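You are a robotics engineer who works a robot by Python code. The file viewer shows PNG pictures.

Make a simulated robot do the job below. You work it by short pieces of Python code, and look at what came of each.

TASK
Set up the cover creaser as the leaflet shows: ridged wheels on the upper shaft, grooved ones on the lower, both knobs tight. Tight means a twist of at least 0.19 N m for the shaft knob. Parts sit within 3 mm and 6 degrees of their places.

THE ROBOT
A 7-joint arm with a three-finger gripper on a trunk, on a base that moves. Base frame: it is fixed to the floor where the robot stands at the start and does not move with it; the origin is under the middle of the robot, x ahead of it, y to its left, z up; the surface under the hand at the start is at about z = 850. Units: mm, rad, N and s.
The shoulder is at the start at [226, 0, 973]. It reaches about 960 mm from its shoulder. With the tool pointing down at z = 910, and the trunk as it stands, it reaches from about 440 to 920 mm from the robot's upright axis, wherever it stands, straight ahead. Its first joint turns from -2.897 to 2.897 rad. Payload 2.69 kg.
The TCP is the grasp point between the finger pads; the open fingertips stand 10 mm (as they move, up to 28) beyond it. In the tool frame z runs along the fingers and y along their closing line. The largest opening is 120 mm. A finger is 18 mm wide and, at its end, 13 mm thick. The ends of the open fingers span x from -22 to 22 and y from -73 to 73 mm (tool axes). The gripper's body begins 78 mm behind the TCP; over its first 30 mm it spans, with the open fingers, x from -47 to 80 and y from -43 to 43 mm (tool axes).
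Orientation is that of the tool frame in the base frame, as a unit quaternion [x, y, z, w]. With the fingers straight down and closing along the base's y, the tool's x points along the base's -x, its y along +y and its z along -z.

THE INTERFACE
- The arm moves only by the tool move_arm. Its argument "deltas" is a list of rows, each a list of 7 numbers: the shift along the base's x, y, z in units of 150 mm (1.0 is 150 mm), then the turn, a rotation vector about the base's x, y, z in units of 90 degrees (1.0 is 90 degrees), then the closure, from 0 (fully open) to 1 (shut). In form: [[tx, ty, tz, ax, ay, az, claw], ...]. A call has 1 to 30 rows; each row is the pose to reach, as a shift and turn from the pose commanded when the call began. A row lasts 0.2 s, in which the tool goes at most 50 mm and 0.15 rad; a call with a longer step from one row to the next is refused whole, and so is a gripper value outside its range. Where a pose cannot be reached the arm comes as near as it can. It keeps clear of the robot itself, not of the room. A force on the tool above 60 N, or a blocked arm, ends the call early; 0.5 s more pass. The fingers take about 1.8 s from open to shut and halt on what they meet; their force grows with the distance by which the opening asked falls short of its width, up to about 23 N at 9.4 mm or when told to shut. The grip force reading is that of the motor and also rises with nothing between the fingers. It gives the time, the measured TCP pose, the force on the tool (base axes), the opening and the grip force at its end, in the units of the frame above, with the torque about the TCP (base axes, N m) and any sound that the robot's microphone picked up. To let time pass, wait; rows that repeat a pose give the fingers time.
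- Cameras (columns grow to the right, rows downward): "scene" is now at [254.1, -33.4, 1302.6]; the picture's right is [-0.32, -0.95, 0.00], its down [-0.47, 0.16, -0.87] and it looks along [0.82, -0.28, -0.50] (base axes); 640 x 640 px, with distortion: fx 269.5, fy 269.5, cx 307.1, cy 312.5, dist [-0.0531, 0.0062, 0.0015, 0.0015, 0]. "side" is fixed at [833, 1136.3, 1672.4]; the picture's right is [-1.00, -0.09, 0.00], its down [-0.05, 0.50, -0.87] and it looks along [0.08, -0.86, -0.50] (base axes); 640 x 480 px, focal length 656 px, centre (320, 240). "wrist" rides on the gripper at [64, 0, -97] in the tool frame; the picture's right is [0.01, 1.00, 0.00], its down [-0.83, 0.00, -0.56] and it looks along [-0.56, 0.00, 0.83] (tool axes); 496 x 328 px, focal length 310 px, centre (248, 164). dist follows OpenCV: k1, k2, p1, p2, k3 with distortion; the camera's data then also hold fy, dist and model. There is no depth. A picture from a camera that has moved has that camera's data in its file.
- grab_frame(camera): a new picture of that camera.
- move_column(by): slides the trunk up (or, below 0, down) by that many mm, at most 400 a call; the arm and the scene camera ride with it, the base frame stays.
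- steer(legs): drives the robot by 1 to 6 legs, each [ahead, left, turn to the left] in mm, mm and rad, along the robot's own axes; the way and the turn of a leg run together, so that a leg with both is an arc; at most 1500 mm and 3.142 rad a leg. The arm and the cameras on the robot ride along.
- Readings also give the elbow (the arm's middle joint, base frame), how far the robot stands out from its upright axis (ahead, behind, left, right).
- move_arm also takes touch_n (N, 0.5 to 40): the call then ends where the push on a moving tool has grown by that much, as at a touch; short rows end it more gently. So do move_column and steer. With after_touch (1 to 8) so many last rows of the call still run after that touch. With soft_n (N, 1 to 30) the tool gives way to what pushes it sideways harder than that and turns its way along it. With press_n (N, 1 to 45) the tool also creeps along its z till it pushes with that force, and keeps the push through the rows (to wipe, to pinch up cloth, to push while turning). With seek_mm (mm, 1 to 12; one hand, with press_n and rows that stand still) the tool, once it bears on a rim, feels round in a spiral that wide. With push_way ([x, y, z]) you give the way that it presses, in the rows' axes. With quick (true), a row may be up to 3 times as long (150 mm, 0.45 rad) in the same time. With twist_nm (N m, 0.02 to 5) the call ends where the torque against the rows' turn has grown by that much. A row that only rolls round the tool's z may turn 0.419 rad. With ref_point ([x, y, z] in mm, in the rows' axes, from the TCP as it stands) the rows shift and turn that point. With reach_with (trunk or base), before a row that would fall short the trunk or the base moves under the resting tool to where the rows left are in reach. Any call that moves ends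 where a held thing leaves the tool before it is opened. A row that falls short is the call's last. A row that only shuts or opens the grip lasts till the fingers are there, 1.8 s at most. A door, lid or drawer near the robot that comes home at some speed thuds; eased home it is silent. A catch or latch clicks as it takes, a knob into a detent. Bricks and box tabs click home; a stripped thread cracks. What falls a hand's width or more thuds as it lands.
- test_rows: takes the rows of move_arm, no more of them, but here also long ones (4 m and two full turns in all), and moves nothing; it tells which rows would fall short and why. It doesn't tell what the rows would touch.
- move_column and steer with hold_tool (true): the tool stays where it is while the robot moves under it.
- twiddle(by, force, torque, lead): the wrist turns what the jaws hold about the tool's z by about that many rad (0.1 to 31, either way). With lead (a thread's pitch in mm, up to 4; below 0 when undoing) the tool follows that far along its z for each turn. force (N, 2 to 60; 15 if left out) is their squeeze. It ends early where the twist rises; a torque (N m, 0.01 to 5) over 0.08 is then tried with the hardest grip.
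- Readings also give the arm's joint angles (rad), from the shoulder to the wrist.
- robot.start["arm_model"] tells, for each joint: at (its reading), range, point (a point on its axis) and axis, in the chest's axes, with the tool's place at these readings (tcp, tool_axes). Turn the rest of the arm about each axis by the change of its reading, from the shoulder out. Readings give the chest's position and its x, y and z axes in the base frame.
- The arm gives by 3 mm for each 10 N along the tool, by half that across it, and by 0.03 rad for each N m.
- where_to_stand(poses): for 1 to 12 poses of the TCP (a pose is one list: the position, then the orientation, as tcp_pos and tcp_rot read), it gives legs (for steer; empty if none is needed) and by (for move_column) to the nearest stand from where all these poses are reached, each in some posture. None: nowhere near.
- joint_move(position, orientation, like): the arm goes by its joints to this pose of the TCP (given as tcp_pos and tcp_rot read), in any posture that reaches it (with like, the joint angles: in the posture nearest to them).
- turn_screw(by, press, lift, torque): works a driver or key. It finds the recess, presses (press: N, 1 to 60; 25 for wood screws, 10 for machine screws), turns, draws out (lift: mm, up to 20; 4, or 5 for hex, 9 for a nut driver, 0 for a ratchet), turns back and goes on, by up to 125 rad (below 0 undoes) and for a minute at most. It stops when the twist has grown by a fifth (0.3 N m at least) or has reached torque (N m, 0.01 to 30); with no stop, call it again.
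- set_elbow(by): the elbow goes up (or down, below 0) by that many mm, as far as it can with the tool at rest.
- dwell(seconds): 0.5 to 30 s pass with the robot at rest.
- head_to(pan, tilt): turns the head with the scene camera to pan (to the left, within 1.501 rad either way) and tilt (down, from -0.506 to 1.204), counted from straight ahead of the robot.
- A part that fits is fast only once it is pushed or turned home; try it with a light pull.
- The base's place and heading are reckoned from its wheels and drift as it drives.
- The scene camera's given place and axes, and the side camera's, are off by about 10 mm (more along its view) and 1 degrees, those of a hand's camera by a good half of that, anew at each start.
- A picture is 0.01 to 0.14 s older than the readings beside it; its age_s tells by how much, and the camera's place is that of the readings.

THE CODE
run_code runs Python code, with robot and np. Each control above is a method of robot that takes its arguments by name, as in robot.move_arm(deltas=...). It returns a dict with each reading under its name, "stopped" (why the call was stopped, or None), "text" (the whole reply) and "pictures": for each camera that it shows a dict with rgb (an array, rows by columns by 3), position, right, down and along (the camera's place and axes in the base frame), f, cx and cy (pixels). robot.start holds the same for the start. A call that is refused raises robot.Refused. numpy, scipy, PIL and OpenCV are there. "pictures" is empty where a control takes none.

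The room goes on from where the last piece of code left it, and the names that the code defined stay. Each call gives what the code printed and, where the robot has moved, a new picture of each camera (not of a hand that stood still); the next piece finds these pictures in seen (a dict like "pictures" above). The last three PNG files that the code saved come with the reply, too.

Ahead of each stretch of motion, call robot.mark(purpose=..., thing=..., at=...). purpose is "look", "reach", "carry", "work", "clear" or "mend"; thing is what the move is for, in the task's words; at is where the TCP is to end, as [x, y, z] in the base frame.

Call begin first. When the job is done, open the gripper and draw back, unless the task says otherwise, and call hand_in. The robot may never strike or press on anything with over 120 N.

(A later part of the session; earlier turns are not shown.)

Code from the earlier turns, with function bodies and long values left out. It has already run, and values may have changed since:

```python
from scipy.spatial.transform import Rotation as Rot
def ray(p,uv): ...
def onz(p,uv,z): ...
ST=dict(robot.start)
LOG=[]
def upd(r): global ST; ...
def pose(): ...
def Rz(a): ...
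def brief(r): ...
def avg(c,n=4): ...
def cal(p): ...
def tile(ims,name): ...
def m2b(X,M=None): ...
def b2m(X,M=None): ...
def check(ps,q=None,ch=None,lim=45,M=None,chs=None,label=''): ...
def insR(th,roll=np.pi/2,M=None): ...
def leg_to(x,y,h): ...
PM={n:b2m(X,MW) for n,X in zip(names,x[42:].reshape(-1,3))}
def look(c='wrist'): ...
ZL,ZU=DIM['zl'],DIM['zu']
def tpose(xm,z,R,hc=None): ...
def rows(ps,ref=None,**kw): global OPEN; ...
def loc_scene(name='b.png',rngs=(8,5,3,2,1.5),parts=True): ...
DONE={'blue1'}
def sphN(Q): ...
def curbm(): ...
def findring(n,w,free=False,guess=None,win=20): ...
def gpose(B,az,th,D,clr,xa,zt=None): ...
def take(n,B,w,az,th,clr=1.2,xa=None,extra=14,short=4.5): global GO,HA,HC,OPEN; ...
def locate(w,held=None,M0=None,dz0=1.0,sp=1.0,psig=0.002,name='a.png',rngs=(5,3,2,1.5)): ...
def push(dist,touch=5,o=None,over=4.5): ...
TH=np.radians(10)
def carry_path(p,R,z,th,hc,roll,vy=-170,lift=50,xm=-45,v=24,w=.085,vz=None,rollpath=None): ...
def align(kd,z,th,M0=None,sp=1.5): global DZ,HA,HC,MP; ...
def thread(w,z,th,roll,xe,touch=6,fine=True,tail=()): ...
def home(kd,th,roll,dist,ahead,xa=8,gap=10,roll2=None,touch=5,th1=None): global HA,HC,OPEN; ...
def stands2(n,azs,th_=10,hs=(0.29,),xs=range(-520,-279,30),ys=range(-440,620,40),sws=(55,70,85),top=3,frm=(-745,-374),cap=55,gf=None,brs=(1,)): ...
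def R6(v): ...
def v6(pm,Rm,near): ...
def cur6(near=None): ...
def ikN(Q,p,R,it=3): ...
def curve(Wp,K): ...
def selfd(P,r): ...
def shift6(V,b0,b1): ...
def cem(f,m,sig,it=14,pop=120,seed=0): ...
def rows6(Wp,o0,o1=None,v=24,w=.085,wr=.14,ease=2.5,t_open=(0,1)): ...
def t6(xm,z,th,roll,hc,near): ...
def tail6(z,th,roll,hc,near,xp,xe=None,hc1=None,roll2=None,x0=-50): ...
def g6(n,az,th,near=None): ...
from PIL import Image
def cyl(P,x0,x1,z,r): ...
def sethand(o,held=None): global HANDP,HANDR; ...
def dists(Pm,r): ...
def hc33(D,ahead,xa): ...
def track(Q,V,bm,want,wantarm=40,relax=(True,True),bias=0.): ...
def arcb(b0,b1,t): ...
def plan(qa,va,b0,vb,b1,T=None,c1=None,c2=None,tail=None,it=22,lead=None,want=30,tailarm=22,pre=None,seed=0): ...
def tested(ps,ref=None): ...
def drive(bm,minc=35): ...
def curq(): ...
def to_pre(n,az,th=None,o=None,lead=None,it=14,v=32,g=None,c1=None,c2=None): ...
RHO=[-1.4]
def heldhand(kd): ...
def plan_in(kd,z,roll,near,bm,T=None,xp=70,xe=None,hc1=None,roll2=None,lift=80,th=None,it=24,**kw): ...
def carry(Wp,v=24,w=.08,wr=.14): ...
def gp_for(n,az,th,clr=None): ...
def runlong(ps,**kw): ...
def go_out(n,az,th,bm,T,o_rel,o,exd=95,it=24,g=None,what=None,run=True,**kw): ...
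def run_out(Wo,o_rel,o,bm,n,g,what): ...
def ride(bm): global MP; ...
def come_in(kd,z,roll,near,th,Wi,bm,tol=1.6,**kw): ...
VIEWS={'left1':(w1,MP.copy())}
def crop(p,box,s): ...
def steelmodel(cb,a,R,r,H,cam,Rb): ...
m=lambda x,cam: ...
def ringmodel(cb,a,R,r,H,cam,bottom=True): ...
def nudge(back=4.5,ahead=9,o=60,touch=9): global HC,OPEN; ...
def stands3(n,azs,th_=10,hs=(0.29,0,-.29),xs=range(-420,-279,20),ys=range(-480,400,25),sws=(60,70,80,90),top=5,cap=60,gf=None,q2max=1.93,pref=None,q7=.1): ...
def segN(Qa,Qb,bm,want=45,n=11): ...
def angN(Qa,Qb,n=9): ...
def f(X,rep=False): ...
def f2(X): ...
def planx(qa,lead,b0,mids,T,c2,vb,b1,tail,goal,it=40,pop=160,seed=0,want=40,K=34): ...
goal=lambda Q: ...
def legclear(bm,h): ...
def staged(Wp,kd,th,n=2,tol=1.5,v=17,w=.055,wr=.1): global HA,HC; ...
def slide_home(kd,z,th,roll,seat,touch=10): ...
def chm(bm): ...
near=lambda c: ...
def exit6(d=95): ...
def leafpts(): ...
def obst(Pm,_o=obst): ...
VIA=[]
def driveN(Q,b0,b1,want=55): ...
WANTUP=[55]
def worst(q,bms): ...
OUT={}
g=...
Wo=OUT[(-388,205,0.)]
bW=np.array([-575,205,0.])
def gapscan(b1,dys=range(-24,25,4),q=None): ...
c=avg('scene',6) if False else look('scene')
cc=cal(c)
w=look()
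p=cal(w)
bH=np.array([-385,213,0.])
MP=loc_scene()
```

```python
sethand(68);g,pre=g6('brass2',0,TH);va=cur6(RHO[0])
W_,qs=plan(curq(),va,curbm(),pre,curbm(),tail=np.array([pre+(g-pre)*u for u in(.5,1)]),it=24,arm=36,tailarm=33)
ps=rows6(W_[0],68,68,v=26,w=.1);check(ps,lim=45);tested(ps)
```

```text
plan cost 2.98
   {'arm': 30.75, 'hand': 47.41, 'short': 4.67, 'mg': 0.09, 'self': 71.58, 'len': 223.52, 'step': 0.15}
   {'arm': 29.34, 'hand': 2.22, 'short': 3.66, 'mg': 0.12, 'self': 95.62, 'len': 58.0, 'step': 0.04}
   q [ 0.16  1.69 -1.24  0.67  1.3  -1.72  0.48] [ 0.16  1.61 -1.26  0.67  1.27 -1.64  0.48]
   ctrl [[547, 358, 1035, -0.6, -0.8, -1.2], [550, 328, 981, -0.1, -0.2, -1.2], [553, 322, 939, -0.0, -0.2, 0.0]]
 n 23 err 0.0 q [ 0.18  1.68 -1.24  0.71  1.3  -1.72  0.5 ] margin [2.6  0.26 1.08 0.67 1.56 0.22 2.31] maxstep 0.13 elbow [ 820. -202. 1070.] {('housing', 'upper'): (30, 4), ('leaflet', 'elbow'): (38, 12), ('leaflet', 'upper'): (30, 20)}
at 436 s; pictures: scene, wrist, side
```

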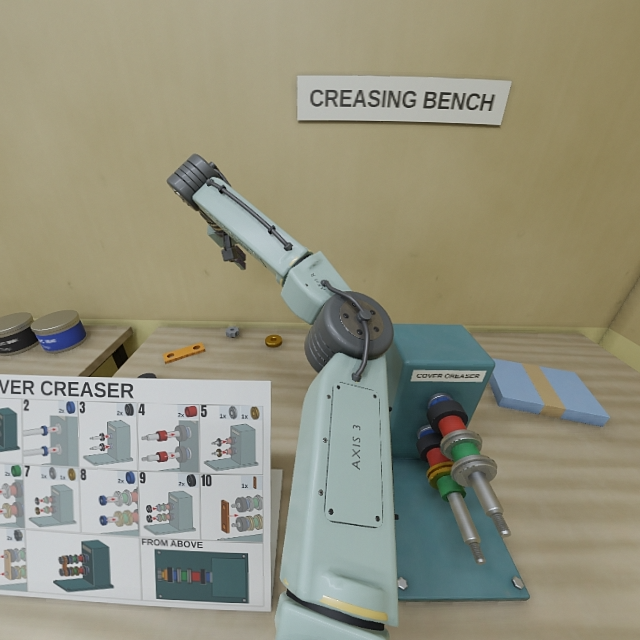

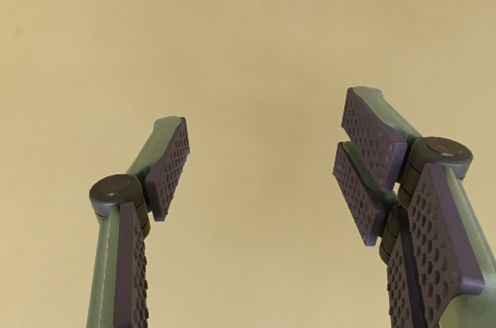

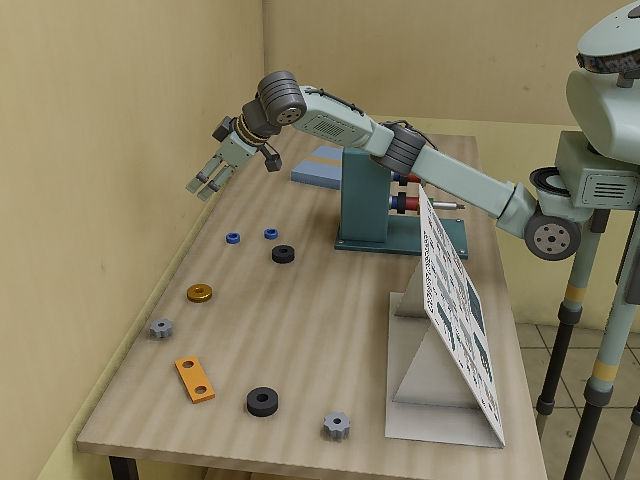

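```python
W_,qs=plan(curq(),va,curbm(),pre,curbm(),tail=np.array([pre+(g-pre)*u for u in(.5,1)]),it=24,arm=27,tailarm=26)
ps=rows6(W_[0],68,68,v=26,w=.1);check(ps,lim=45);tested(ps)
if np.abs(W_[0][:,5]).max()<.6:
    r=rows(ps);RHO[0]=0;print(worst(curq(),[curbm()]));w=look();B,im=findring('brass2',w);tile([im],'a.png');print(b2m(B))
```

```text
plan cost 1.18
   {'arm': 27.42, 'hand': 59.34, 'short': 0.0, 'mg': 0.09, 'self': 72.07, 'len': 219.99, 'step': 0.04}
   {'arm': 26.0, 'hand': 2.22, 'short': 0.0, 'mg': 0.12, 'self': 98.58, 'len': 58.0, 'step': 0.04}
   q [ 0.14  1.66 -1.14  0.67  1.19 -1.75  0.47] [ 0.15  1.58 -1.16  0.67  1.17 -1.67  0.47]
   ctrl [[536, 339, 1089, -0.2, -0.5, -0.2], [548, 331, 1019, -0.1, -0.3, -0.2], [553, 322, 939, -0.0, -0.2, 0.0]]
 n 11 err 0.1 q [ 0.17  1.65 -1.14  0.71  1.2  -1.76  0.48] margin [2.6  0.26 1.37 0.67 1.66 0.22 2.3 ] maxstep 0.07 elbow [ 822. -199. 1061.] {('housing', 'upper'): (27, 2), ('leaflet', 'elbow'): (42, 3), ('leaflet', 'upper'): (26, 10)}
stop: None | t 438.9 tcp [1191.7, -99.9, 939.7] F [0.4, 1.2, -0.3] T [-0.02, 0.01, 0.02] w 68.6 ff 0.0
   q [0.166, 1.634, -1.098, 0.723, 1.157, -1.77, 0.487] elbow [820.0, -196.5, 1056.8] base [246.6, -111.2, -0.109] chest z 1019.0
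    ["joints allow a turn about the tool's z of: [2.618, -3.491]"]
{'table': (63, 45, -386), 'housing': (37, 8, -386), 'leaflet': (31, 5, -386), 'wall': (64, 37, -386)}
  fit n 80 med|r| 0.12 inl 1.00
brass2 at [1212.32 -106.41   26.92   10.13   11.76  849.75] shift [ 6.43 -3.51]
[573.77 319.21 849.75]
at 439 s; pictures: scene, wrist, side, a.png
```

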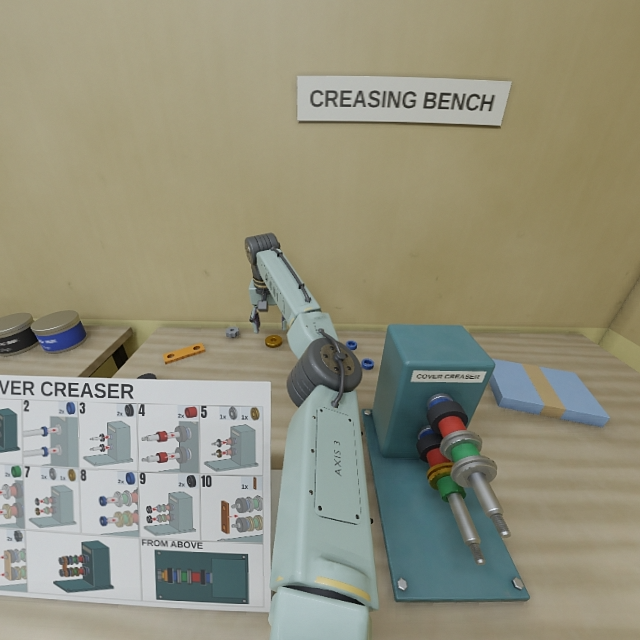

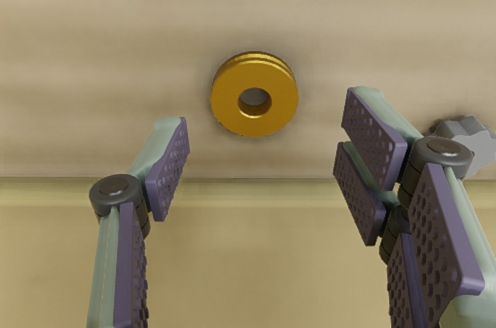

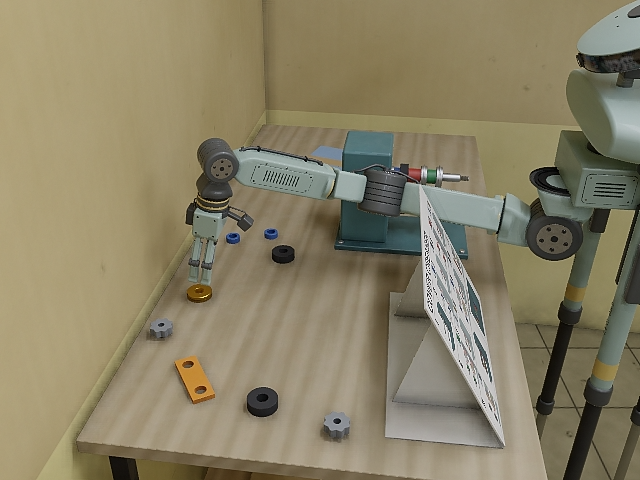

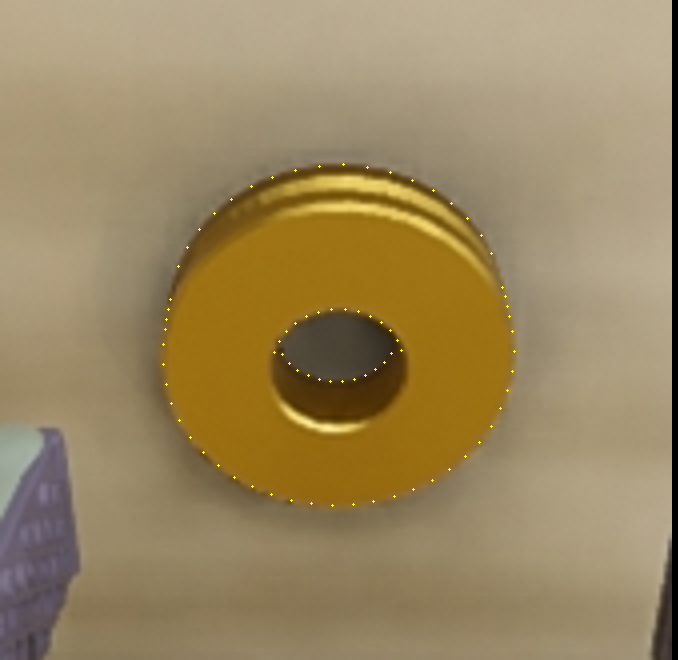

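```python
gp,gR=gpose(B,MP[2],TH,54,1.0,1,B[2]);q=check([(pose()[0]+(gp-pose()[0])*u,gR,68) for u in(.3,.6,1)]);print(worst(q,[curbm()]))
assert min(v[0] for k,v in worst(q,[curbm()]).items() if k in('leaflet','housing'))>18
w,im=take('brass2',B,w,MP[2],TH,clr=1.0,xa=1,extra=12,short=None);tile([im],'a.png');print(worst(curq(),[curbm()]))
```

```text
n 3 err 0.0 q [ 0.14  1.57 -1.13  0.65  1.13 -1.67  0.45] margin [2.7  0.55 1.44 0.62 1.71 0.26 2.52] maxstep 0.04 elbow [ 827. -191. 1033.] {('housing', 'upper'): (43, 0), ('leaflet', 'upper'): (20, 2), ('table', 'knuckle'): (43, 2), ('wall', 'box'): (43, 2)}
{'table': (4, 45, -386), 'housing': (44, 8, -386), 'leaflet': (25, 5, -386), 'wall': (46, 37, -386)}
stop: None | t 441.6 tcp [1206.9, -104.7, 881.2] F [0.2, 1.3, 2.9] T [0.04, -0.03, 0.02] w 52.4 ff 22.0
   q [0.14, 1.599, -1.185, 0.632, 1.196, -1.662, 0.443] elbow [827.1, -189.5, 1033.3] base [244.9, -108.4, -0.111] chest z 1011.4
    ["joints allow a turn about the tool's z of: [2.618, -3.491]"]
  fit n 65 med|r| 0.13 inl 0.94
in hand [ 1.576 -0.199 30.871] d [-0.231 -0.199 -0.821] tilt [0.262 0.459]
{'table': (4, 45, -388), 'housing': (47, 8, -388), 'leaflet': (23, 5, -388), 'wall': (48, 37, -388)}
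at 442 s; pictures: scene, wrist, side, a.png
```

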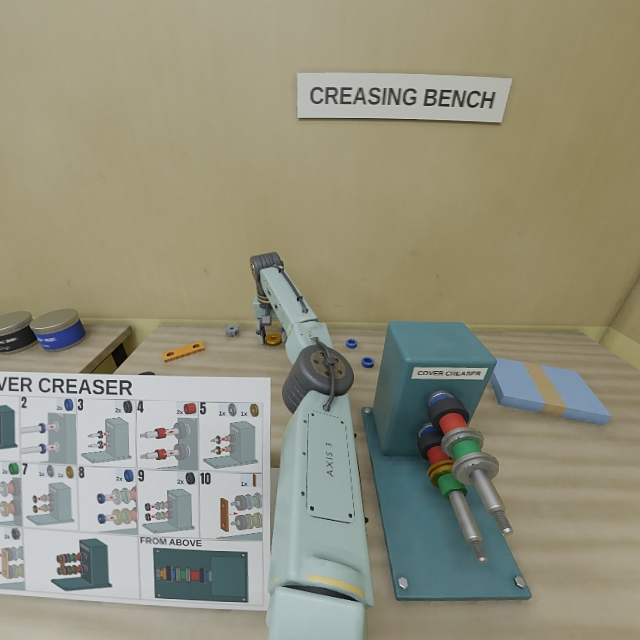

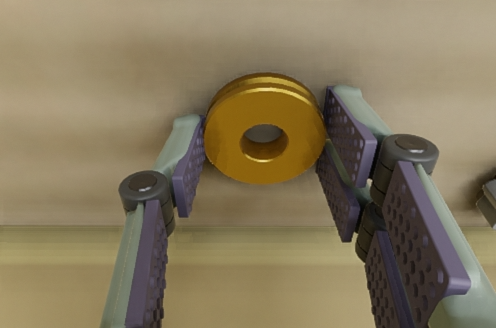

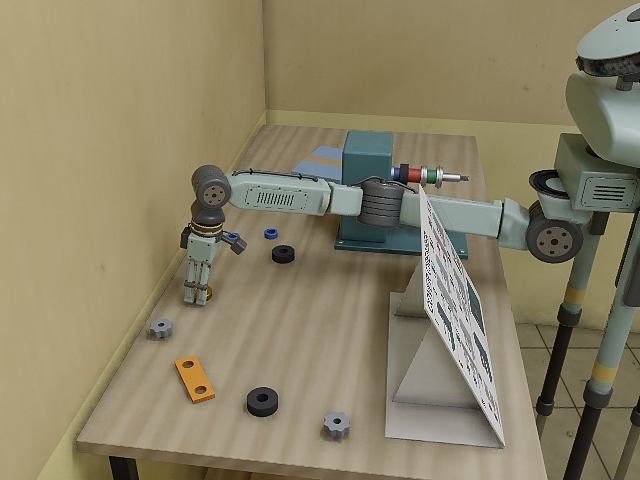

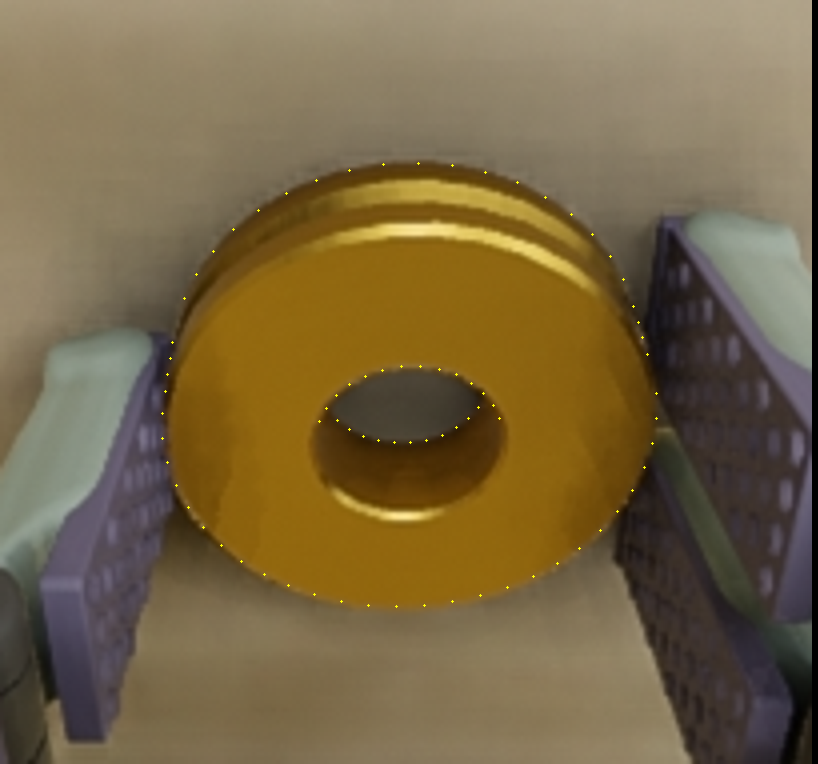

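```python
WANTUP[0]=36;OUT={}
for bm in((-860,40,0.),(-860,-20,0.)):
    OUT[bm]=plan_in('brass',ZL,85,-1.7,np.array(bm),T=[560,320,1000,0,-.4,0],xp=76,th=TH,lift=45,arm=30,it=28)
    print(worst(OUT[bm][1][0],[curbm()+(np.array(bm)-curbm())*u for u in np.linspace(0,1,25)]))
```

```text
plan cost 6.78
   {'arm': 16.9, 'hand': -8.44, 'short': 9.82, 'mg': 0.02, 'self': 68.52, 'len': 274.66, 'step': 0.06}
   {'drive': 36.18}
   {'arm': 189.45, 'hand': 30.93, 'short': 0.0, 'mg': 0.11, 'self': 44.12, 'len': 286.94, 'step': 0.24}
   {'arm': 80.04, 'hand': -36.49, 'short': 0.0, 'mg': 0.31, 'self': 55.86, 'len': 126.0, 'step': 0.11}
   q [ 0.25  1.94 -1.16  0.91  1.07 -1.8   0.69] [ 1.46  1.33 -1.67  2.35 -0.11 -0.73 -0.25] [ 1.17  1.35 -1.58  1.94 -0.09 -0.6  -0.23]
   ctrl [[568, 320, 926, 0.0, -0.2, 0.0], [536, 334, 1060, -0.2, -0.5, 0.1], [534, 295, 1147, -0.2, -0.6, 0.2]]
   ctrl [[-72, 79, 1025, 0.2, -1.2, -1.1], [-81, -4, 944, 0.3, -1.5, -1.8]]
{'housing': (36, 8, -388), 'leaflet': (38, 9, -407)}
plan cost 7.70
   {'arm': 16.82, 'hand': -9.12, 'short': 9.55, 'mg': 0.02, 'self': 88.55, 'len': 109.46, 'step': 0.13}
   {'drive': 22.35}
   {'arm': 123.68, 'hand': 31.26, 'short': 0.0, 'mg': 0.14, 'self': 69.46, 'len': 216.74, 'step': 0.27}
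   {'arm': 79.94, 'hand': -36.49, 'short': 0.0, 'mg': 0.28, 'self': 78.81, 'len': 126.0, 'step': 0.11}
   q [ 0.13  1.74 -1.2   0.7   1.24 -1.76  0.09] [ 1.29  1.32 -1.68  2.38 -0.15 -0.92 -0.23] [ 1.05  1.35 -1.59  1.97 -0.12 -0.74 -0.2 ]
   ctrl [[568, 320, 926, 0.0, -0.2, 0.0], [542, 349, 950, -0.2, -0.5, -0.1], [544, 346, 978, -0.0, -0.2, -0.4]]
   ctrl [[-77, 96, 977, 0.1, -0.8, -1.1], [-81, -4, 944, 0.3, -1.5, -1.8]]
{'housing': (40, 19, -466), 'leaflet': (21, 9, -447), 'wall': (69, 49, -388), 'shaftU': (34, 8, -585), 'baseplate': (69, 49, -860), 'shaftL': (69, 42, -860)}
at 442 s; pictures: none, as the robot has not moved
```

```python
heldhand('brass');va=cur6(0);res=[]
for T in([553,320,965,0,-.2,0],[553,310,975,0,-.3,0],[545,320,990,0,-.3,-.2],[555,305,1010,-.1,-.4,0],[550,300,1040,-.1,-.5,0]):
    Wp=np.array([va,va+[-3,0,45,0,0,0],T]);Q,c,i=track(curq()[None],curve(Wp[None],14),curbm(),30,30);best=None
    for vx in(-430,-470,-520):
        for vy in range(130,211,10):
            for by in(-20,10,40,70):
                VIA[:]=[(vx,vy,0)];b0=curbm();b0b=b0+(np.array(VIA[0])-b0)*.3;cst,d=driveN(Q,b0b,np.array([-860,by,0]))
                if best is None or cst[0]<best[0]: best=(round(float(cst[0]),2),round(float(d[0])),vx,vy,by)
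    print(T,Q[0],{k:round(float(v[0]),2) for k,v in i.items() if k in('arm','mg')},worst(Q[0],[curbm()]),best)
VIA[:]=[]
```

```text
[553, 320, 965, 0, -0.2, 0] [ 0.14  1.71 -1.15  0.64  1.22 -1.75  0.46] {'arm': 17.19, 'mg': 0.02} {'table': (67, 49, -388), 'housing': (48, 8, -388), 'leaflet': (26, 5, -388), 'wall': (61, 49, -388)} (1.74, 23, -470, 180, 10)
[553, 310, 975, 0, -0.3, 0] [ 0.25  1.68 -1.14  0.86  1.2  -1.72  0.55] {'arm': 12.79, 'mg': 0.03} {'housing': (13, 8, -388), 'leaflet': (49, 5, -388), 'wall': (59, 49, -388)} (3.61, 20, -470, 210, 40)
[545, 320, 990, 0, -0.3, -0.2] [ 0.25  1.71 -1.14  0.88  1.22 -1.74  0.37] {'arm': 15.21, 'mg': 0.03} {'housing': (15, 8, -388), 'leaflet': (48, 5, -388), 'wall': (67, 49, -388)} (3.2, 23, -470, 210, 10)
[555, 305, 1010, -0.1, -0.4, 0] [ 0.27  1.74 -1.17  0.93  1.14 -1.72  0.58] {'arm': 10.73, 'mg': 0.03} {'housing': (11, 8, -388), 'leaflet': (53, 5, -388), 'wall': (55, 49, -388)} (3.78, 24, -520, 210, 10)
[550, 300, 1040, -0.1, -0.5, 0] [ 0.33  1.75 -1.15  1.06  1.12 -1.7   0.63] {'arm': -4.5, 'mg': 0.04} {'housing': (-5, 10, -388), 'shaftU': (56, 8, -388), 'leaflet': (67, 5, -388), 'wall': (58, 49, -388)} (6.25, 3, -520, 210, 40)
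at 442 s; pictures: none, as the robot has not moved
```

```python
def drivex(Q,Bs,skip=3):
    """Q: N x 7, Bs: N x k x 3 stands -> least clearance of arm and of hand"""
    P,r,_=sphN(Q);cz=ST['chest position'][2];ds=[]
    for j in range(Bs.shape[1]-1):
        a,b=Bs[:,j],Bs[:,j+1];th=b[:,2]-a[:,2]+1e-6;c=(b[:,0]-a[:,0])+1j*(b[:,1]-a[:,1])
        for t in np.linspace(0,1,max(3,int(np.abs(c).max()/25))):
            z=c*(np.exp(1j*th*t)-1)/(np.exp(1j*th)-1)+a[:,0]+1j*a[:,1];e=np.exp(1j*(a[:,2]+th*t));u=(P[...,0]+121.7+1j*(P[...,1]-1))*e[:,None]+z[:,None]
            ds.append(dists(np.stack([u.real,u.imag,P[...,2]+cz],-1),r))
    d=np.min(ds,0);return d[:,skip:22].min(1),d[:,22:].min(1)
b0=curbm();qa=curq()
def f(X,rep=False):
    N=len(X);W_=np.concatenate([np.tile(va,(N,1,1)),(va+np.c_[X[:,12:14],np.full(N,45),np.zeros((N,3))])[:,None],X[:,None,:6]],1);Q,c,i=track(np.tile(qa,(N,1)),curve(W_,12),b0,30,32)
    Bs=np.stack([np.tile(b0,(N,1)),X[:,6:9],np.c_[np.full(N,-860),X[:,9],X[:,10]]],1);da,dh=drivex(Q,Bs)
    if rep: print(X[0],Q[0],{k:round(float(v[0]),2) for k,v in i.items()},da,dh);return W_[0],Bs[0],Q[0]
    return c+.15*np.clip(34-da,0,None)+.1*np.clip(45-dh,0,None)+np.clip(X[:,2]-1000,0,None)/100+np.abs(X[:,8])+np.abs(X[:,10])+np.abs(X[:,9])/300
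x,c=cem(f,np.array([551,320,985,0,-.25,0,-470,185,0,20,0,0,-8,0]),[8,12,25,.12,.12,.25,30,15,.05,30,.08,1,4,4],it=35,pop=150);print(c);Wl,Bs,qT=f(x[None],True)
```

```text
2.061321698619587
[ 559.37  318.93  960.25    0.02   -0.24    0.09 -583.39  150.65   -0.      5.5     0.01   -2.19  -36.22   -4.56] [ 0.18  1.69 -1.13  0.71  1.21 -1.72  0.57] {'arm': 23.68, 'hand': -11.29, 'short': 10.52, 'mg': 0.1, 'self': 92.25, 'len': 86.05, 'step': 0.05} [32.53] [45.94]
at 442 s; pictures: none, as the robot has not moved
```

```python
x[12:14]=[-16,-2];Wl,Bs,qT=f(x[None],True)
robot.mark(purpose='carry',thing='grooved wheel to the lower shaft',at=[float(v) for v in tpose(-50,ZL,insR(TH,np.radians(85)))]);staged(Wl,'brass',TH,n=1)
def bestlegs(Bs,rng=14):
    q=curq()[None];C=[np.array([curbm()]+[b+[0,dy,0] for b in Bs[1:-1]]+[Bs[-1]+[0,dz,0]]) for dy in range(-rng,rng+1,2) for dz in(-10,0,10)]
    da,dh=drivex(np.tile(q,(len(C),1)),np.array(C));j=np.argmax(np.minimum(da,dh-10));print('legs',C[j][1:],'arm %.0f hand %.0f'%(da[j],dh[j]));return C[j],da[j],dh[j]
def drive_legs(Bs):
    global MP
    x0=list(ST['robot x, y, heading']);legs=[]
    for b in Bs[1:]:
        bb=m2b([b[0],b[1],0]);A=(bb[0],bb[1],b[2]+MP[2]);legs.append(leg_to(*A));ST['robot x, y, heading']=list(A)
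    ST['robot x, y, heading']=x0;RHO[0]-=Bs[-1][2]-curbm()[2];r=upd(robot.steer(legs=legs));brief(r);assert not r['stopped'];MP=loc_scene();print('stand',curbm())
Bs,da,dh=bestlegs(Bs)
```

```text
[ 559.37  318.93  960.25    0.02   -0.24    0.09 -583.39  150.65   -0.      5.5     0.01   -2.19  -16.     -2.  ] [ 0.18  1.69 -1.14  0.71  1.21 -1.71  0.57] {'arm': 20.03, 'hand': -11.29, 'short': 10.46, 'mg': 0.06, 'self': 92.21, 'len': 80.54, 'step': 0.02} [32.47] [45.94]
rows 8
stop: None | t 443.8 tcp [1200.4, -105.5, 959.5] F [-0.4, 0.0, -0.8] T [-0.01, -0.01, 0.04] w 40.8 ff 1.2
   q [0.194, 1.669, -1.107, 0.742, 1.189, -1.73, 0.579] elbow [822.2, -211.3, 1063.2] base [244.8, -108.4, -0.111] chest z 1011.4
    ["joints allow a turn about the tool's z of: [2.443, -3.491]"]
  fit n 12 med|r| 0.39 inl 0.75
in hand [ 0.853  1.565 30.605] d [-0.724  1.764 -0.266] tilt [-0.339  0.327]
held: edge points 4
Traceback (most recent call last):
  File "code187", line 2, in <module>
    robot.mark(purpose='carry',thing='grooved wheel to the lower shaft',at=[float(v) for v in tpose(-50,ZL,insR(TH,np.radians(85)))]);staged(Wl,'brass',TH,n=1)
                                                                                                                                      ~~~~~~^^^^^^^^^^^^^^^^^^^
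  File "code155", line 6, in staged
    tested(ps[a:b_]);r=rows(ps[a:b_]);assert not r['stopped'],'stopped';ok,im=held_ok(kd,th,tol);ims.append(im);tile(ims,'c.png');assert ok,'grip moved'
                                                                                                                                         ^^
AssertionError: grip moved
at 444 s; pictures: scene, wrist, side, c.png
```

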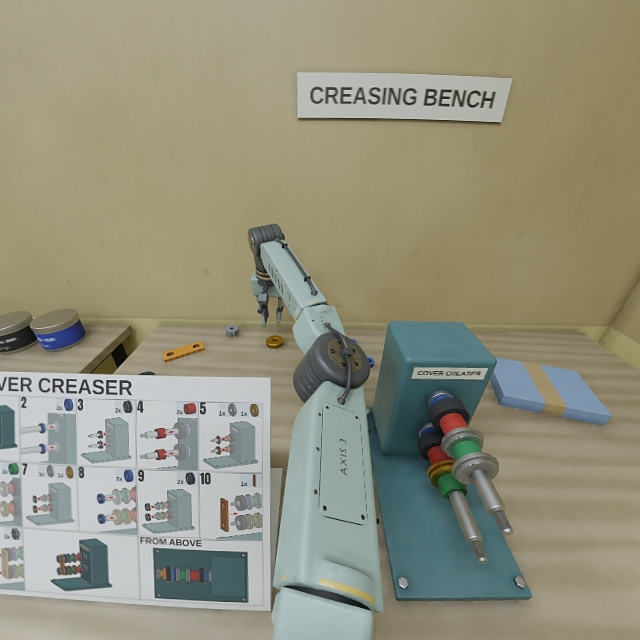

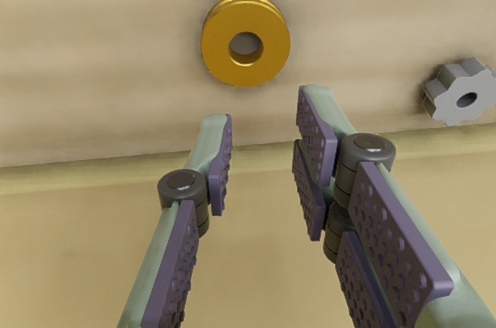

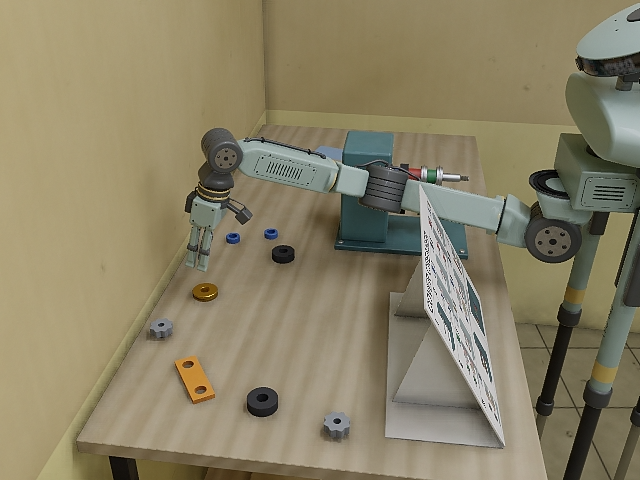

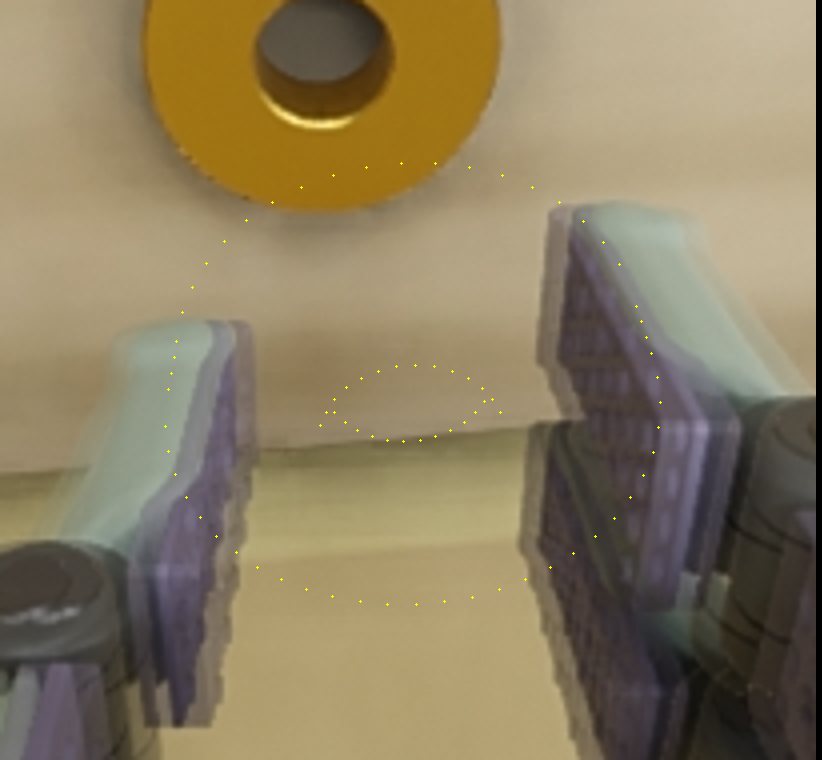

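```python
import inspect
from PIL import Image
a=robot.grab_frame(camera='wrist');b=robot.grab_frame(camera='scene');c=robot.grab_frame(camera='side')
print(a['text'])
Image.fromarray(a['pictures']['wrist']['rgb']).resize((992,656),Image.LANCZOS).save('w.png')
Image.fromarray(b['pictures']['scene']['rgb']).resize((1280,1280),Image.LANCZOS).save('s.png')
Image.fromarray(c['pictures']['side']['rgb']).resize((1280,960),Image.LANCZOS).save('d.png')
```

```text
taken
at 444 s; pictures: w.png, s.png, d.png
```

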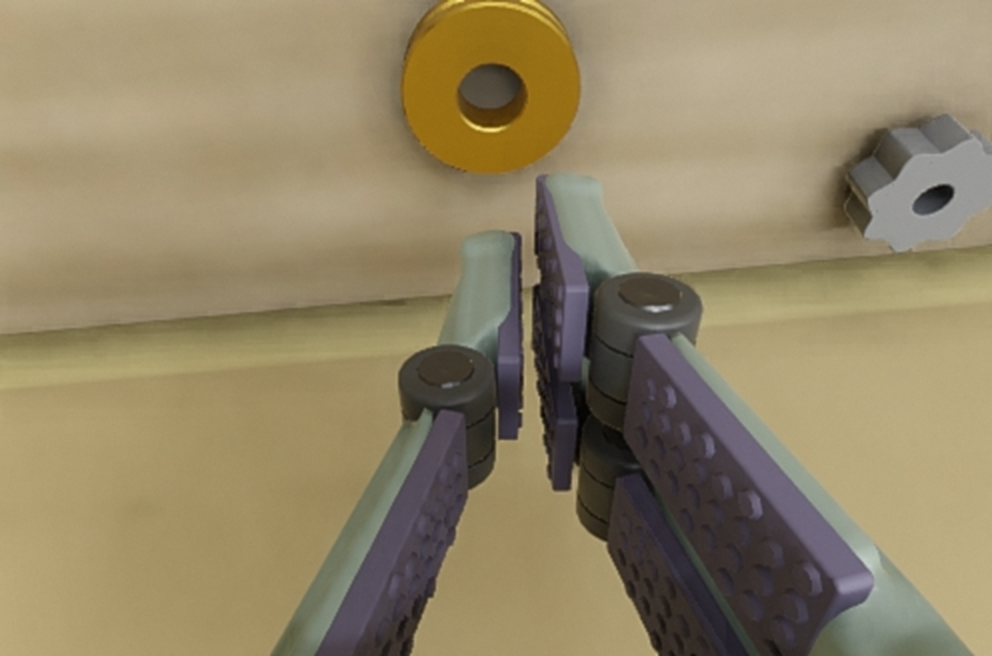

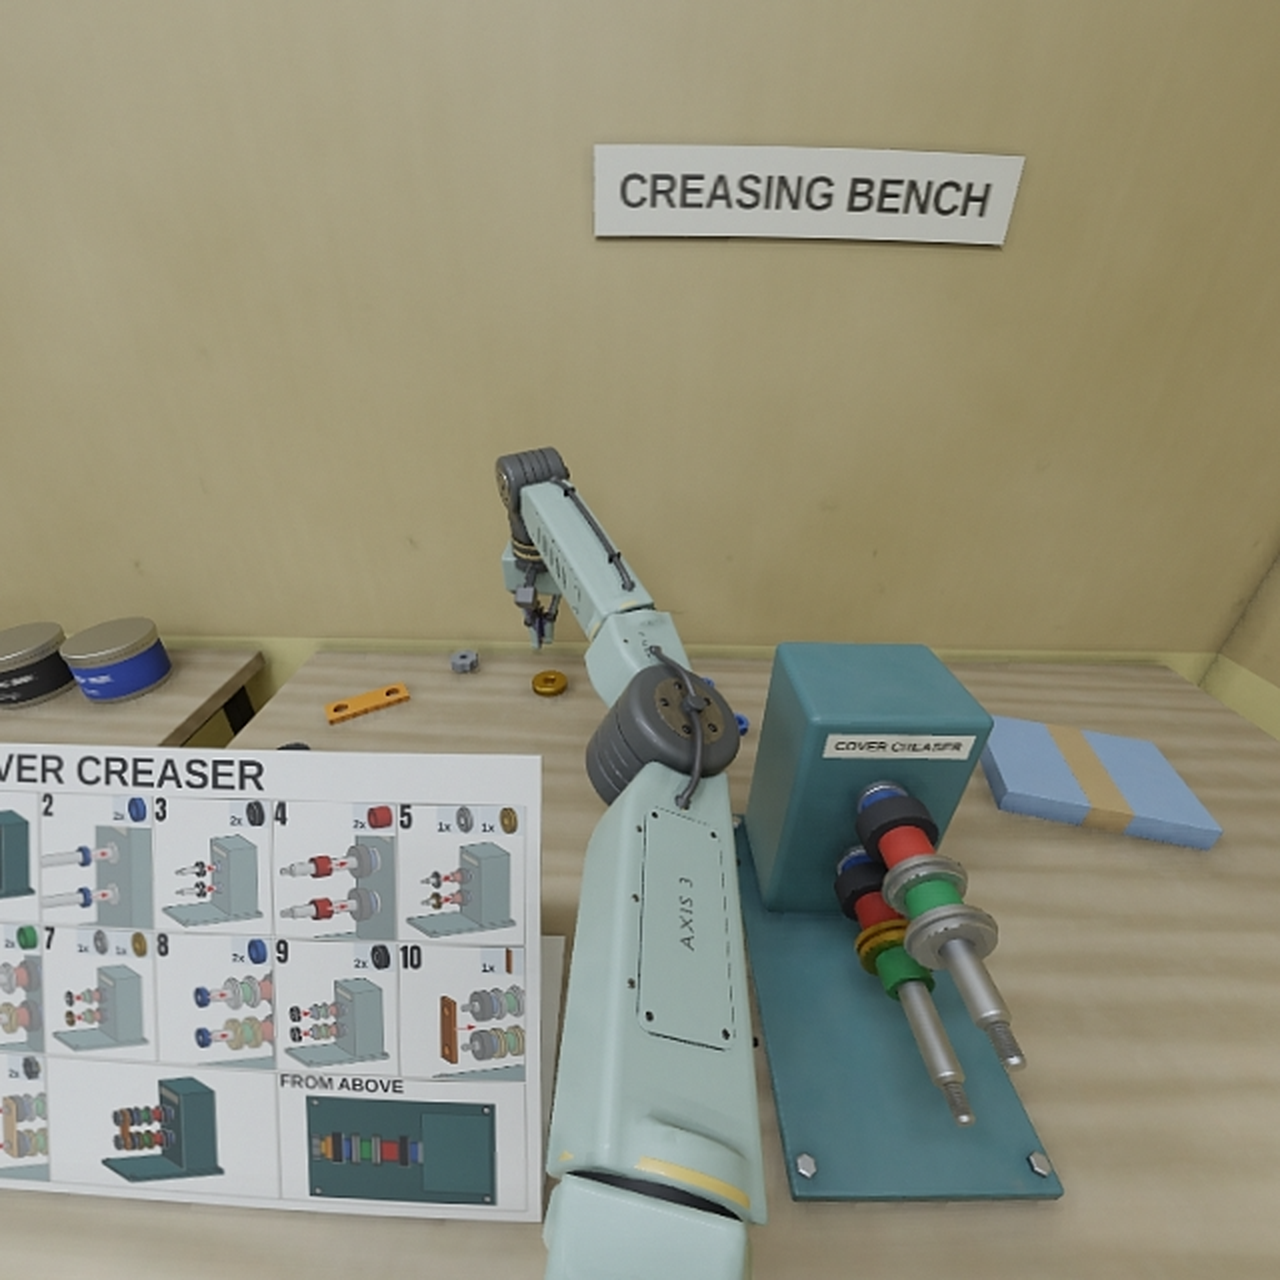

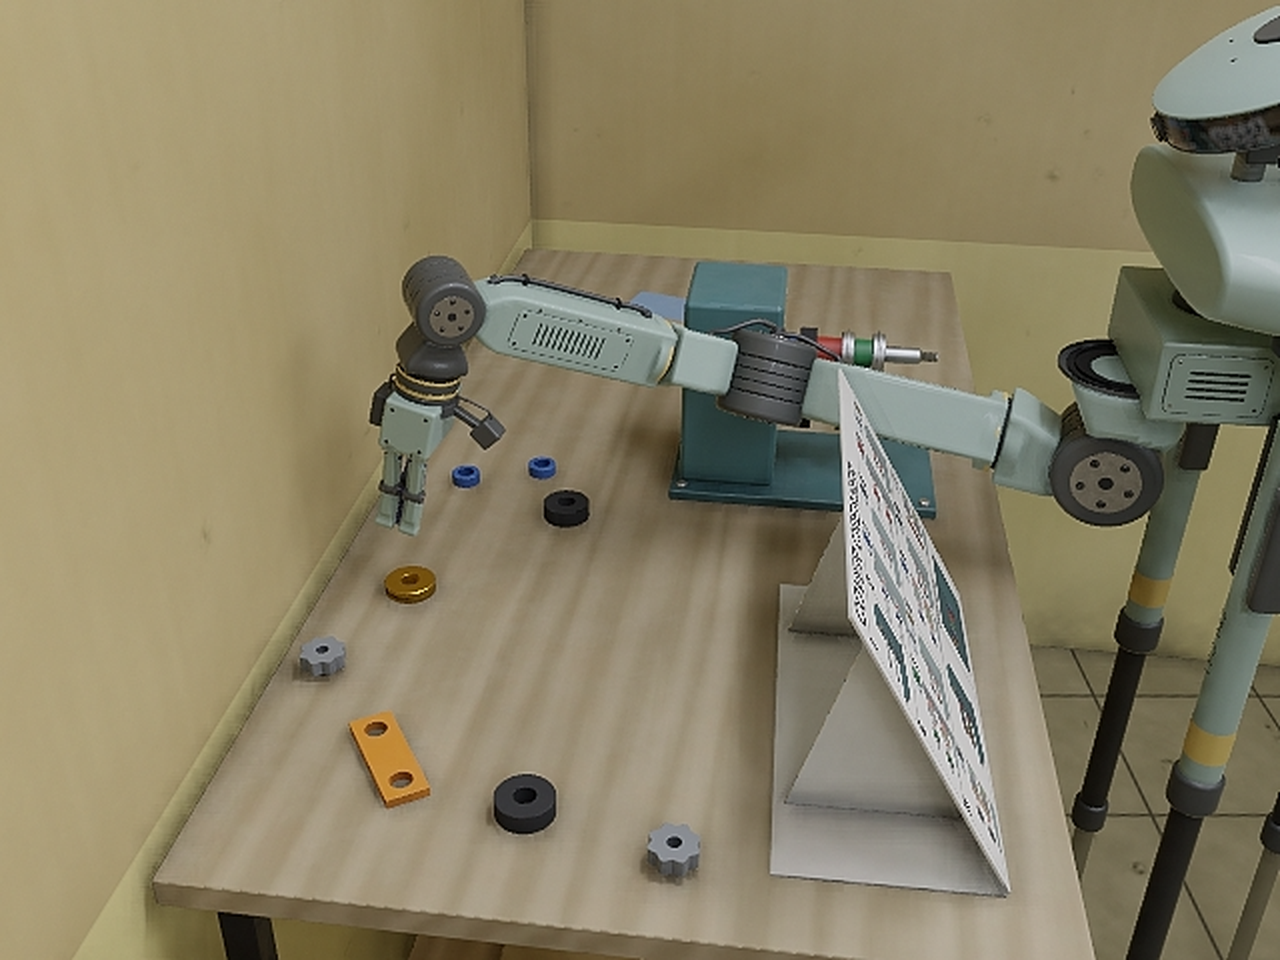

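```python
DONE.discard('brass2');PM['brass2']=np.array([558.,318.,863.])
w=look();print(w['width'],ST['tcp_pos'],ST['joint angles'],ST['chest position'])
B,im=findring('brass2',w);tile([im],'c.png');print(b2m(B),B)
```

```text
40.8 [1200.4, -105.5, 959.5] [0.194, 1.669, -1.107, 0.742, 1.189, -1.73, 0.579] [370.0, -122.2, 1011.4]
  fit n 68 med|r| 0.11 inl 0.99
brass2 at [1201.35 -110.59   26.9    10.08   11.42  849.29] shift [ 4.85 -4.68]
[563.33 313.87 849.29] [1201.35 -110.59  849.29]
at 444 s; pictures: c.png
```

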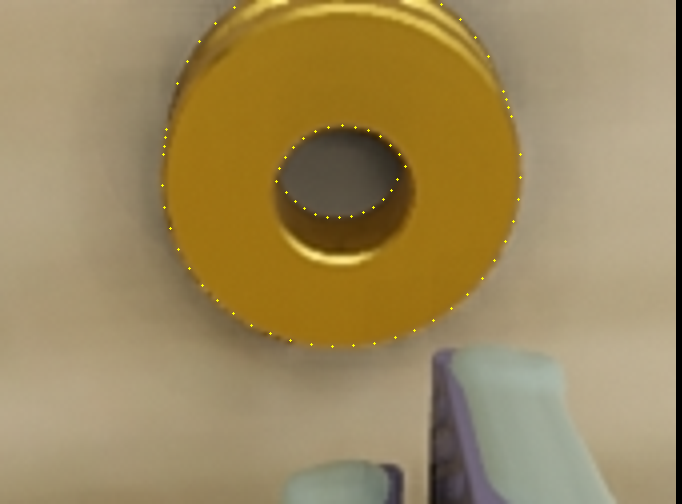

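```python
prev=None
for i,l in enumerate(LOG):
    w_=l.get('width');
    if w_ is None: continue
    if 45<w_<58:
        R=Rot.from_quat(l['tcp_rot']).as_matrix()
        print(i,l['time'],np.round(l['tcp_pos'],1),'tilt %.1f'%np.degrees(np.arccos(-R[2,2])),'w',w_,'ff',l['finger_force'],'F',l['ft_force'],'T',l['ft_torque'],l.get('stopped'))
print(LOG[-1]['text'])
```

```text
8 30.2 [ 780.4 -605.   881.6] tilt 7.9 w 50.3 ff 0.1 F [0.0, -0.2, -0.2] T [0.01, 0.0, -0.01] None
18 56.0 [ 609.8 -465.7 1010.9] tilt 89.7 w 54.5 ff 0.1 F [-1.0, -0.7, 0.7] T [-0.02, 0.01, -0.01] None
19 58.7 [ 772.1 -377.8 1193.5] tilt 88.2 w 54.5 ff 0.1 F [-0.8, 0.0, -0.2] T [0.0, -0.05, -0.02] None
20 61.2 [1073.2 -224.6 1193.7] tilt 88.1 w 54.5 ff 0.1 F [-0.5, -0.2, 0.2] T [0.0, 0.0, -0.03] None
21 63.3 [1035.9  -78.2  936.4] tilt 33.2 w 54.5 ff 0.1 F [0.1, 0.8, -0.3] T [0.02, 0.04, -0.01] None
22 64.2 [1036.1  -78.5  936.7] tilt 32.9 w 54.5 ff 0.0 F [-0.1, -0.1, -1.0] T [0.03, 0.0, 0.0] None
23 67.5 [1073.   -70.3  886.5] tilt 33.0 w 45.5 ff 0.0 F [0.1, -0.4, 0.6] T [0.02, -0.01, 0.0] None
29 79.2 [ 685.5 -511.3  934.7] tilt 5.2 w 54.1 ff 0.1 F [-0.1, -0.2, 1.4] T [-0.03, -0.03, -0.03] None
54 141.7 [ 790.1 -505.7  881.9] tilt 10.1 w 52.8 ff 22.8 F [-0.4, 0.4, 0.4] T [0.01, 0.04, 0.01] None
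55 147.3 [ 529.7 -316.3 1019.7] tilt 89.2 w 52.8 ff 23.0 F [-0.1, -0.3, 0.3] T [-0.02, -0.01, -0.01] None
56 153.4 [ 651.1 -325.2 1019.7] tilt 89.3 w 52.8 ff 22.5 F [-1.8, 2.0, -0.6] T [-0.02, -0.02, 0.03] None
57 157.9 [ 653.6 -328.4 1026.6] tilt 67.1 w 53.5 ff 22.9 F [-0.7, 0.1, -0.2] T [0.01, 0.02, -0.02] None
58 159.1 [ 659.6 -330.  1026.9] tilt 67.0 w 53.5 ff 22.6 F [-0.3, -0.2, 0.6] T [-0.01, 0.01, 0.0] stopped in row 4: the force on the tool changed by as much as was asked; the commanded pose now lies on the row's line, as far along as the tool got
59 163.9 [ 739.8 -333.9 1026.6] tilt 67.1 w 53.5 ff 23.2 F [0.0, -0.2, 1.1] T [-0.01, -0.02, -0.03] None
63 176.4 [1160.4 -539.7  883.3] tilt 10.0 w 53.4 ff 22.3 F [0.5, -0.3, 0.6] T [0.03, -0.02, -0.01] None
64 179.8 [1069.6 -717.1 1030.5] tilt 25.0 w 53.4 ff 22.2 F [0.4, 0.6, -0.3] T [-0.02, 0.02, -0.02] None
65 182.4 [ 634.6 -430.5 1029.6] tilt 24.9 w 53.4 ff 22.4 F [0.4, 0.9, -0.5] T [0.0, 0.02, -0.06] None
66 187.7 [ 530.7 -314.5  944.2] tilt 89.2 w 53.4 ff 22.7 F [-0.6, -0.3, -0.1] T [0.03, 0.02, 0.01] None
67 191.8 [ 600.6 -317.   945.8] tilt 88.9 w 52.9 ff 22.4 F [0.2, -0.2, -1.6] T [0.01, 0.02, 0.03] stopped in row 10: the force on the tool changed by as much as was asked; the commanded pose now lies on the row's line, as far along as the tool got
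68 195.0 [ 648.2 -323.4  943.8] tilt 89.5 w 52.9 ff 22.5 F [-0.7, 0.6, -1.2] T [-0.03, 0.02, -0.03] None
69 198.0 [ 651.1 -318.2  947.2] tilt 85.7 w 54.1 ff 22.3 F [-0.1, -0.5, -0.4] T [0.02, -0.01, 0.0] None
70 203.1 [ 744.2 -324.9  946.3] tilt 85.5 w 54.1 ff 22.6 F [-5.6, -0.7, 0.9] T [0.01, 0.13, -0.01] None
72 210.8 [ 665.4 -713.3  935.7] tilt 32.7 w 50.6 ff 0.1 F [0.3, -0.1, -0.2] T [0.02, -0.02, 0.01] None
76 231.7 [ 734.7 -487.2 1002.6] tilt 47.0 w 49.1 ff 0.1 F [-0.7, -1.1, -0.5] T [-0.06, 0.03, -0.02] None
77 234.2 [1065.  -575.9 1002. ] tilt 47.2 w 49.1 ff 0.2 F [-0.4, -0.6, -0.3] T [0.0, 0.01, 0.02] None
78 237.0 [1162.  -663.9  936.6] tilt 32.9 w 49.1 ff 0.0 F [-1.2, -0.3, 0.6] T [0.01, 0.0, -0.01] None
87 272.9 [ 806.5 -176.5  879.4] tilt 4.3 w 53.1 ff 22.2 F [-0.2, 0.2, 3.3] T [0.01, -0.01, 0.03] None
88 274.0 [ 805.3 -176.9  914.8] tilt 5.3 w 53.1 ff 22.4 F [0.3, -0.8, -2.5] T [-0.02, 0.02, -0.01] None
91 282.5 [ 792.2 -196.5  886.8] tilt 10.4 w 53.0 ff 23.3 F [0.8, -0.2, 0.1] T [0.02, 0.04, 0.0] None
92 284.6 [ 791.7 -196.4  880.7] tilt 10.3 w 53.0 ff 22.7 F [0.4, -0.8, 0.6] T [-0.03, 0.03, 0.0] None
93 286.4 [ 761.9 -190.   947.7] tilt 21.0 w 53.0 ff 22.4 F [-1.1, 0.6, -2.0] T [-0.01, 0.0, 0.03] None
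94 288.2 [ 721.3 -181.3  969.8] tilt 40.2 w 52.7 ff 20.8 F [-0.3, -0.3, -1.1] T [0.03, 0.0, 0.02] None
95 290.2 [ 690.5 -180.1  985.3] tilt 53.6 w 52.7 ff 20.7 F [0.3, 0.0, -1.5] T [-0.02, 0.09, -0.04] None
96 291.9 [ 543.9 -263.2  987.4] tilt 53.6 w 52.7 ff 21.0 F [0.1, 0.7, -1.5] T [0.02, 0.06, 0.0] None
97 295.3 [ 533.5 -324.8 1019. ] tilt 89.3 w 52.7 ff 21.0 F [-0.3, 0.4, -2.1] T [-0.01, 0.05, 0.01] None
98 303.6 [ 692.4 -337.7 1018.8] tilt 89.2 w 52.7 ff 20.3 F [-0.4, 0.3, -2.3] T [0.04, 0.0, -0.08] stopped in row 22: the force on the tool changed by as much as was asked; the commanded pose now lies on the row's line, as far along as the tool got
99 305.3 [ 688.8 -338.  1020.1] tilt 88.9 w 52.7 ff 22.5 F [-0.1, -0.2, -0.3] T [0.01, 0.03, 0.01] None
100 306.9 [ 690. -339. 1020.] tilt 89.0 w 52.1 ff 22.7 F [-1.1, 0.5, 0.2] T [0.02, 0.02, -0.03] stopped in row 5: the force on the tool changed by as much as was asked; the commanded pose now lies on the row's line, as far along as the tool got
106 323.8 [1098.4 -408.3  882.2] tilt 10.5 w 53.5 ff 22.1 F [0.0, -0.8, 0.1] T [0.01, -0.01, 0.02] None
107 326.7 [1059.1 -509.7  960. ] tilt 29.4 w 53.5 ff 21.7 F [-0.1, 0.1, -2.7] T [0.0, 0.07, -0.04] None
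108 329.3 [1021.6 -631.6  987.1] tilt 52.4 w 53.5 ff 22.4 F [-0.2, 0.3, -2.0] T [0.01, 0.01, 0.0] None
109 332.2 [ 499.3 -388.   987.5] tilt 52.7 w 52.9 ff 22.3 F [-0.2, -0.3, -2.1] T [0.01, 0.03, 0.02] None
110 335.5 [ 532.9 -337.4  943.9] tilt 88.8 w 52.9 ff 21.9 F [-0.9, -0.5, -2.4] T [-0.01, 0.07, 0.0] None
111 342.9 [ 687.7 -351.4  945.6] tilt 89.1 w 52.9 ff 21.7 F [-2.1, -4.1, -4.3] T [0.02, 0.09, -0.04] None
112 344.9 [ 685.9 -350.3  945.9] tilt 88.8 w 53.4 ff 22.6 F [0.0, -1.2, 0.4] T [-0.05, 0.08, 0.01] None
113 346.8 [ 688.6 -350.1  944.4] tilt 89.0 w 53.4 ff 22.6 F [-1.8, -0.8, 0.1] T [0.0, 0.05, -0.05] stopped in row 7: the force on the tool changed by as much as was asked; the commanded pose now lies on the row's line, as far along as the tool got
114 351.2 [ 549.  -560.7  941.7] tilt 20.1 w 50.9 ff 0.0 F [0.7, -0.2, -0.2] T [0.0, -0.01, -0.01] None
118 370.0 [ 680.1 -497.9  950.4] tilt 36.5 w 49.3 ff 0.1 F [-0.9, 0.4, -0.4] T [0.01, 0.0, 0.0] None
119 372.2 [ 950.9 -542.6  950.2] tilt 36.5 w 49.5 ff 0.1 F [-0.7, 1.0, 0.1] T [0.01, -0.01, 0.0] None
120 373.9 [ 968.  -538.1  939.6] tilt 20.0 w 49.5 ff 0.0 F [-0.9, -0.1, -0.2] T [-0.01, 0.0, 0.0] None
129 406.4 [1101.2 -755.3  881.4] tilt 10.1 w 52.8 ff 22.8 F [1.5, 0.3, 0.8] T [-0.05, 0.04, -0.02] None
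130 410.2 [1027.7 -604.8  993.3] tilt 39.5 w 52.8 ff 22.5 F [0.2, -0.5, -2.5] T [0.0, 0.01, 0.01] None
131 413.2 [ 584.7 -472.1  994.1] tilt 39.4 w 52.8 ff 22.9 F [-0.4, 0.4, -1.9] T [-0.02, 0.04, -0.04] None
132 418.0 [ 535.1 -344.5 1021.4] tilt 89.1 w 52.8 ff 22.6 F [-0.7, 0.6, -2.1] T [0.02, 0.04, 0.01] None
133 425.4 [ 657.9 -357.3 1020.4] tilt 89.1 w 52.8 ff 22.6 F [-1.9, 0.0, -0.8] T [-0.02, 0.04, 0.06] stopped in row 22: the force on the tool changed by as much as was asked; the commanded pose now lies on the row's line, as far along as the tool got
138 441.6 [1206.9 -104.7  881.2] tilt 9.9 w 52.4 ff 22.0 F [0.2, 1.3, 2.9] T [0.04, -0.03, 0.02] None
time: 443.8
tcp_pos: [1200.4, -105.5, 959.5]
tcp_rot: [0.098, 0.988, 0.013, 0.12]
ft_force: [-0.4, 0.0, -0.8]
ft_torque: [-0.01, -0.01, 0.04]
width: 40.8
finger_force: 1.2
joint angles: [0.194, 1.669, -1.107, 0.742, 1.189, -1.73, 0.579]
elbow: [822.2, -211.3, 1063.2]
joints allow a turn about the tool's z of: [2.443, -3.491]
trunk travel left (down, up): [-589.0, 25.0]
robot x, y, heading: [244.8, -108.4, -0.111]
stands out: [979.0, 306.0, 306.0, 306.0]
chest position: [370.0, -122.2, 1011.4]
chest axes: [[0.994, -0.109, 0.0001], [0.109, 0.994, 0.0], [-0.0001, 0.0, 1.0]]
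head pan, tilt: [0.002, 0.499]
at 444 s; pictures: none, as the robot has not moved
```

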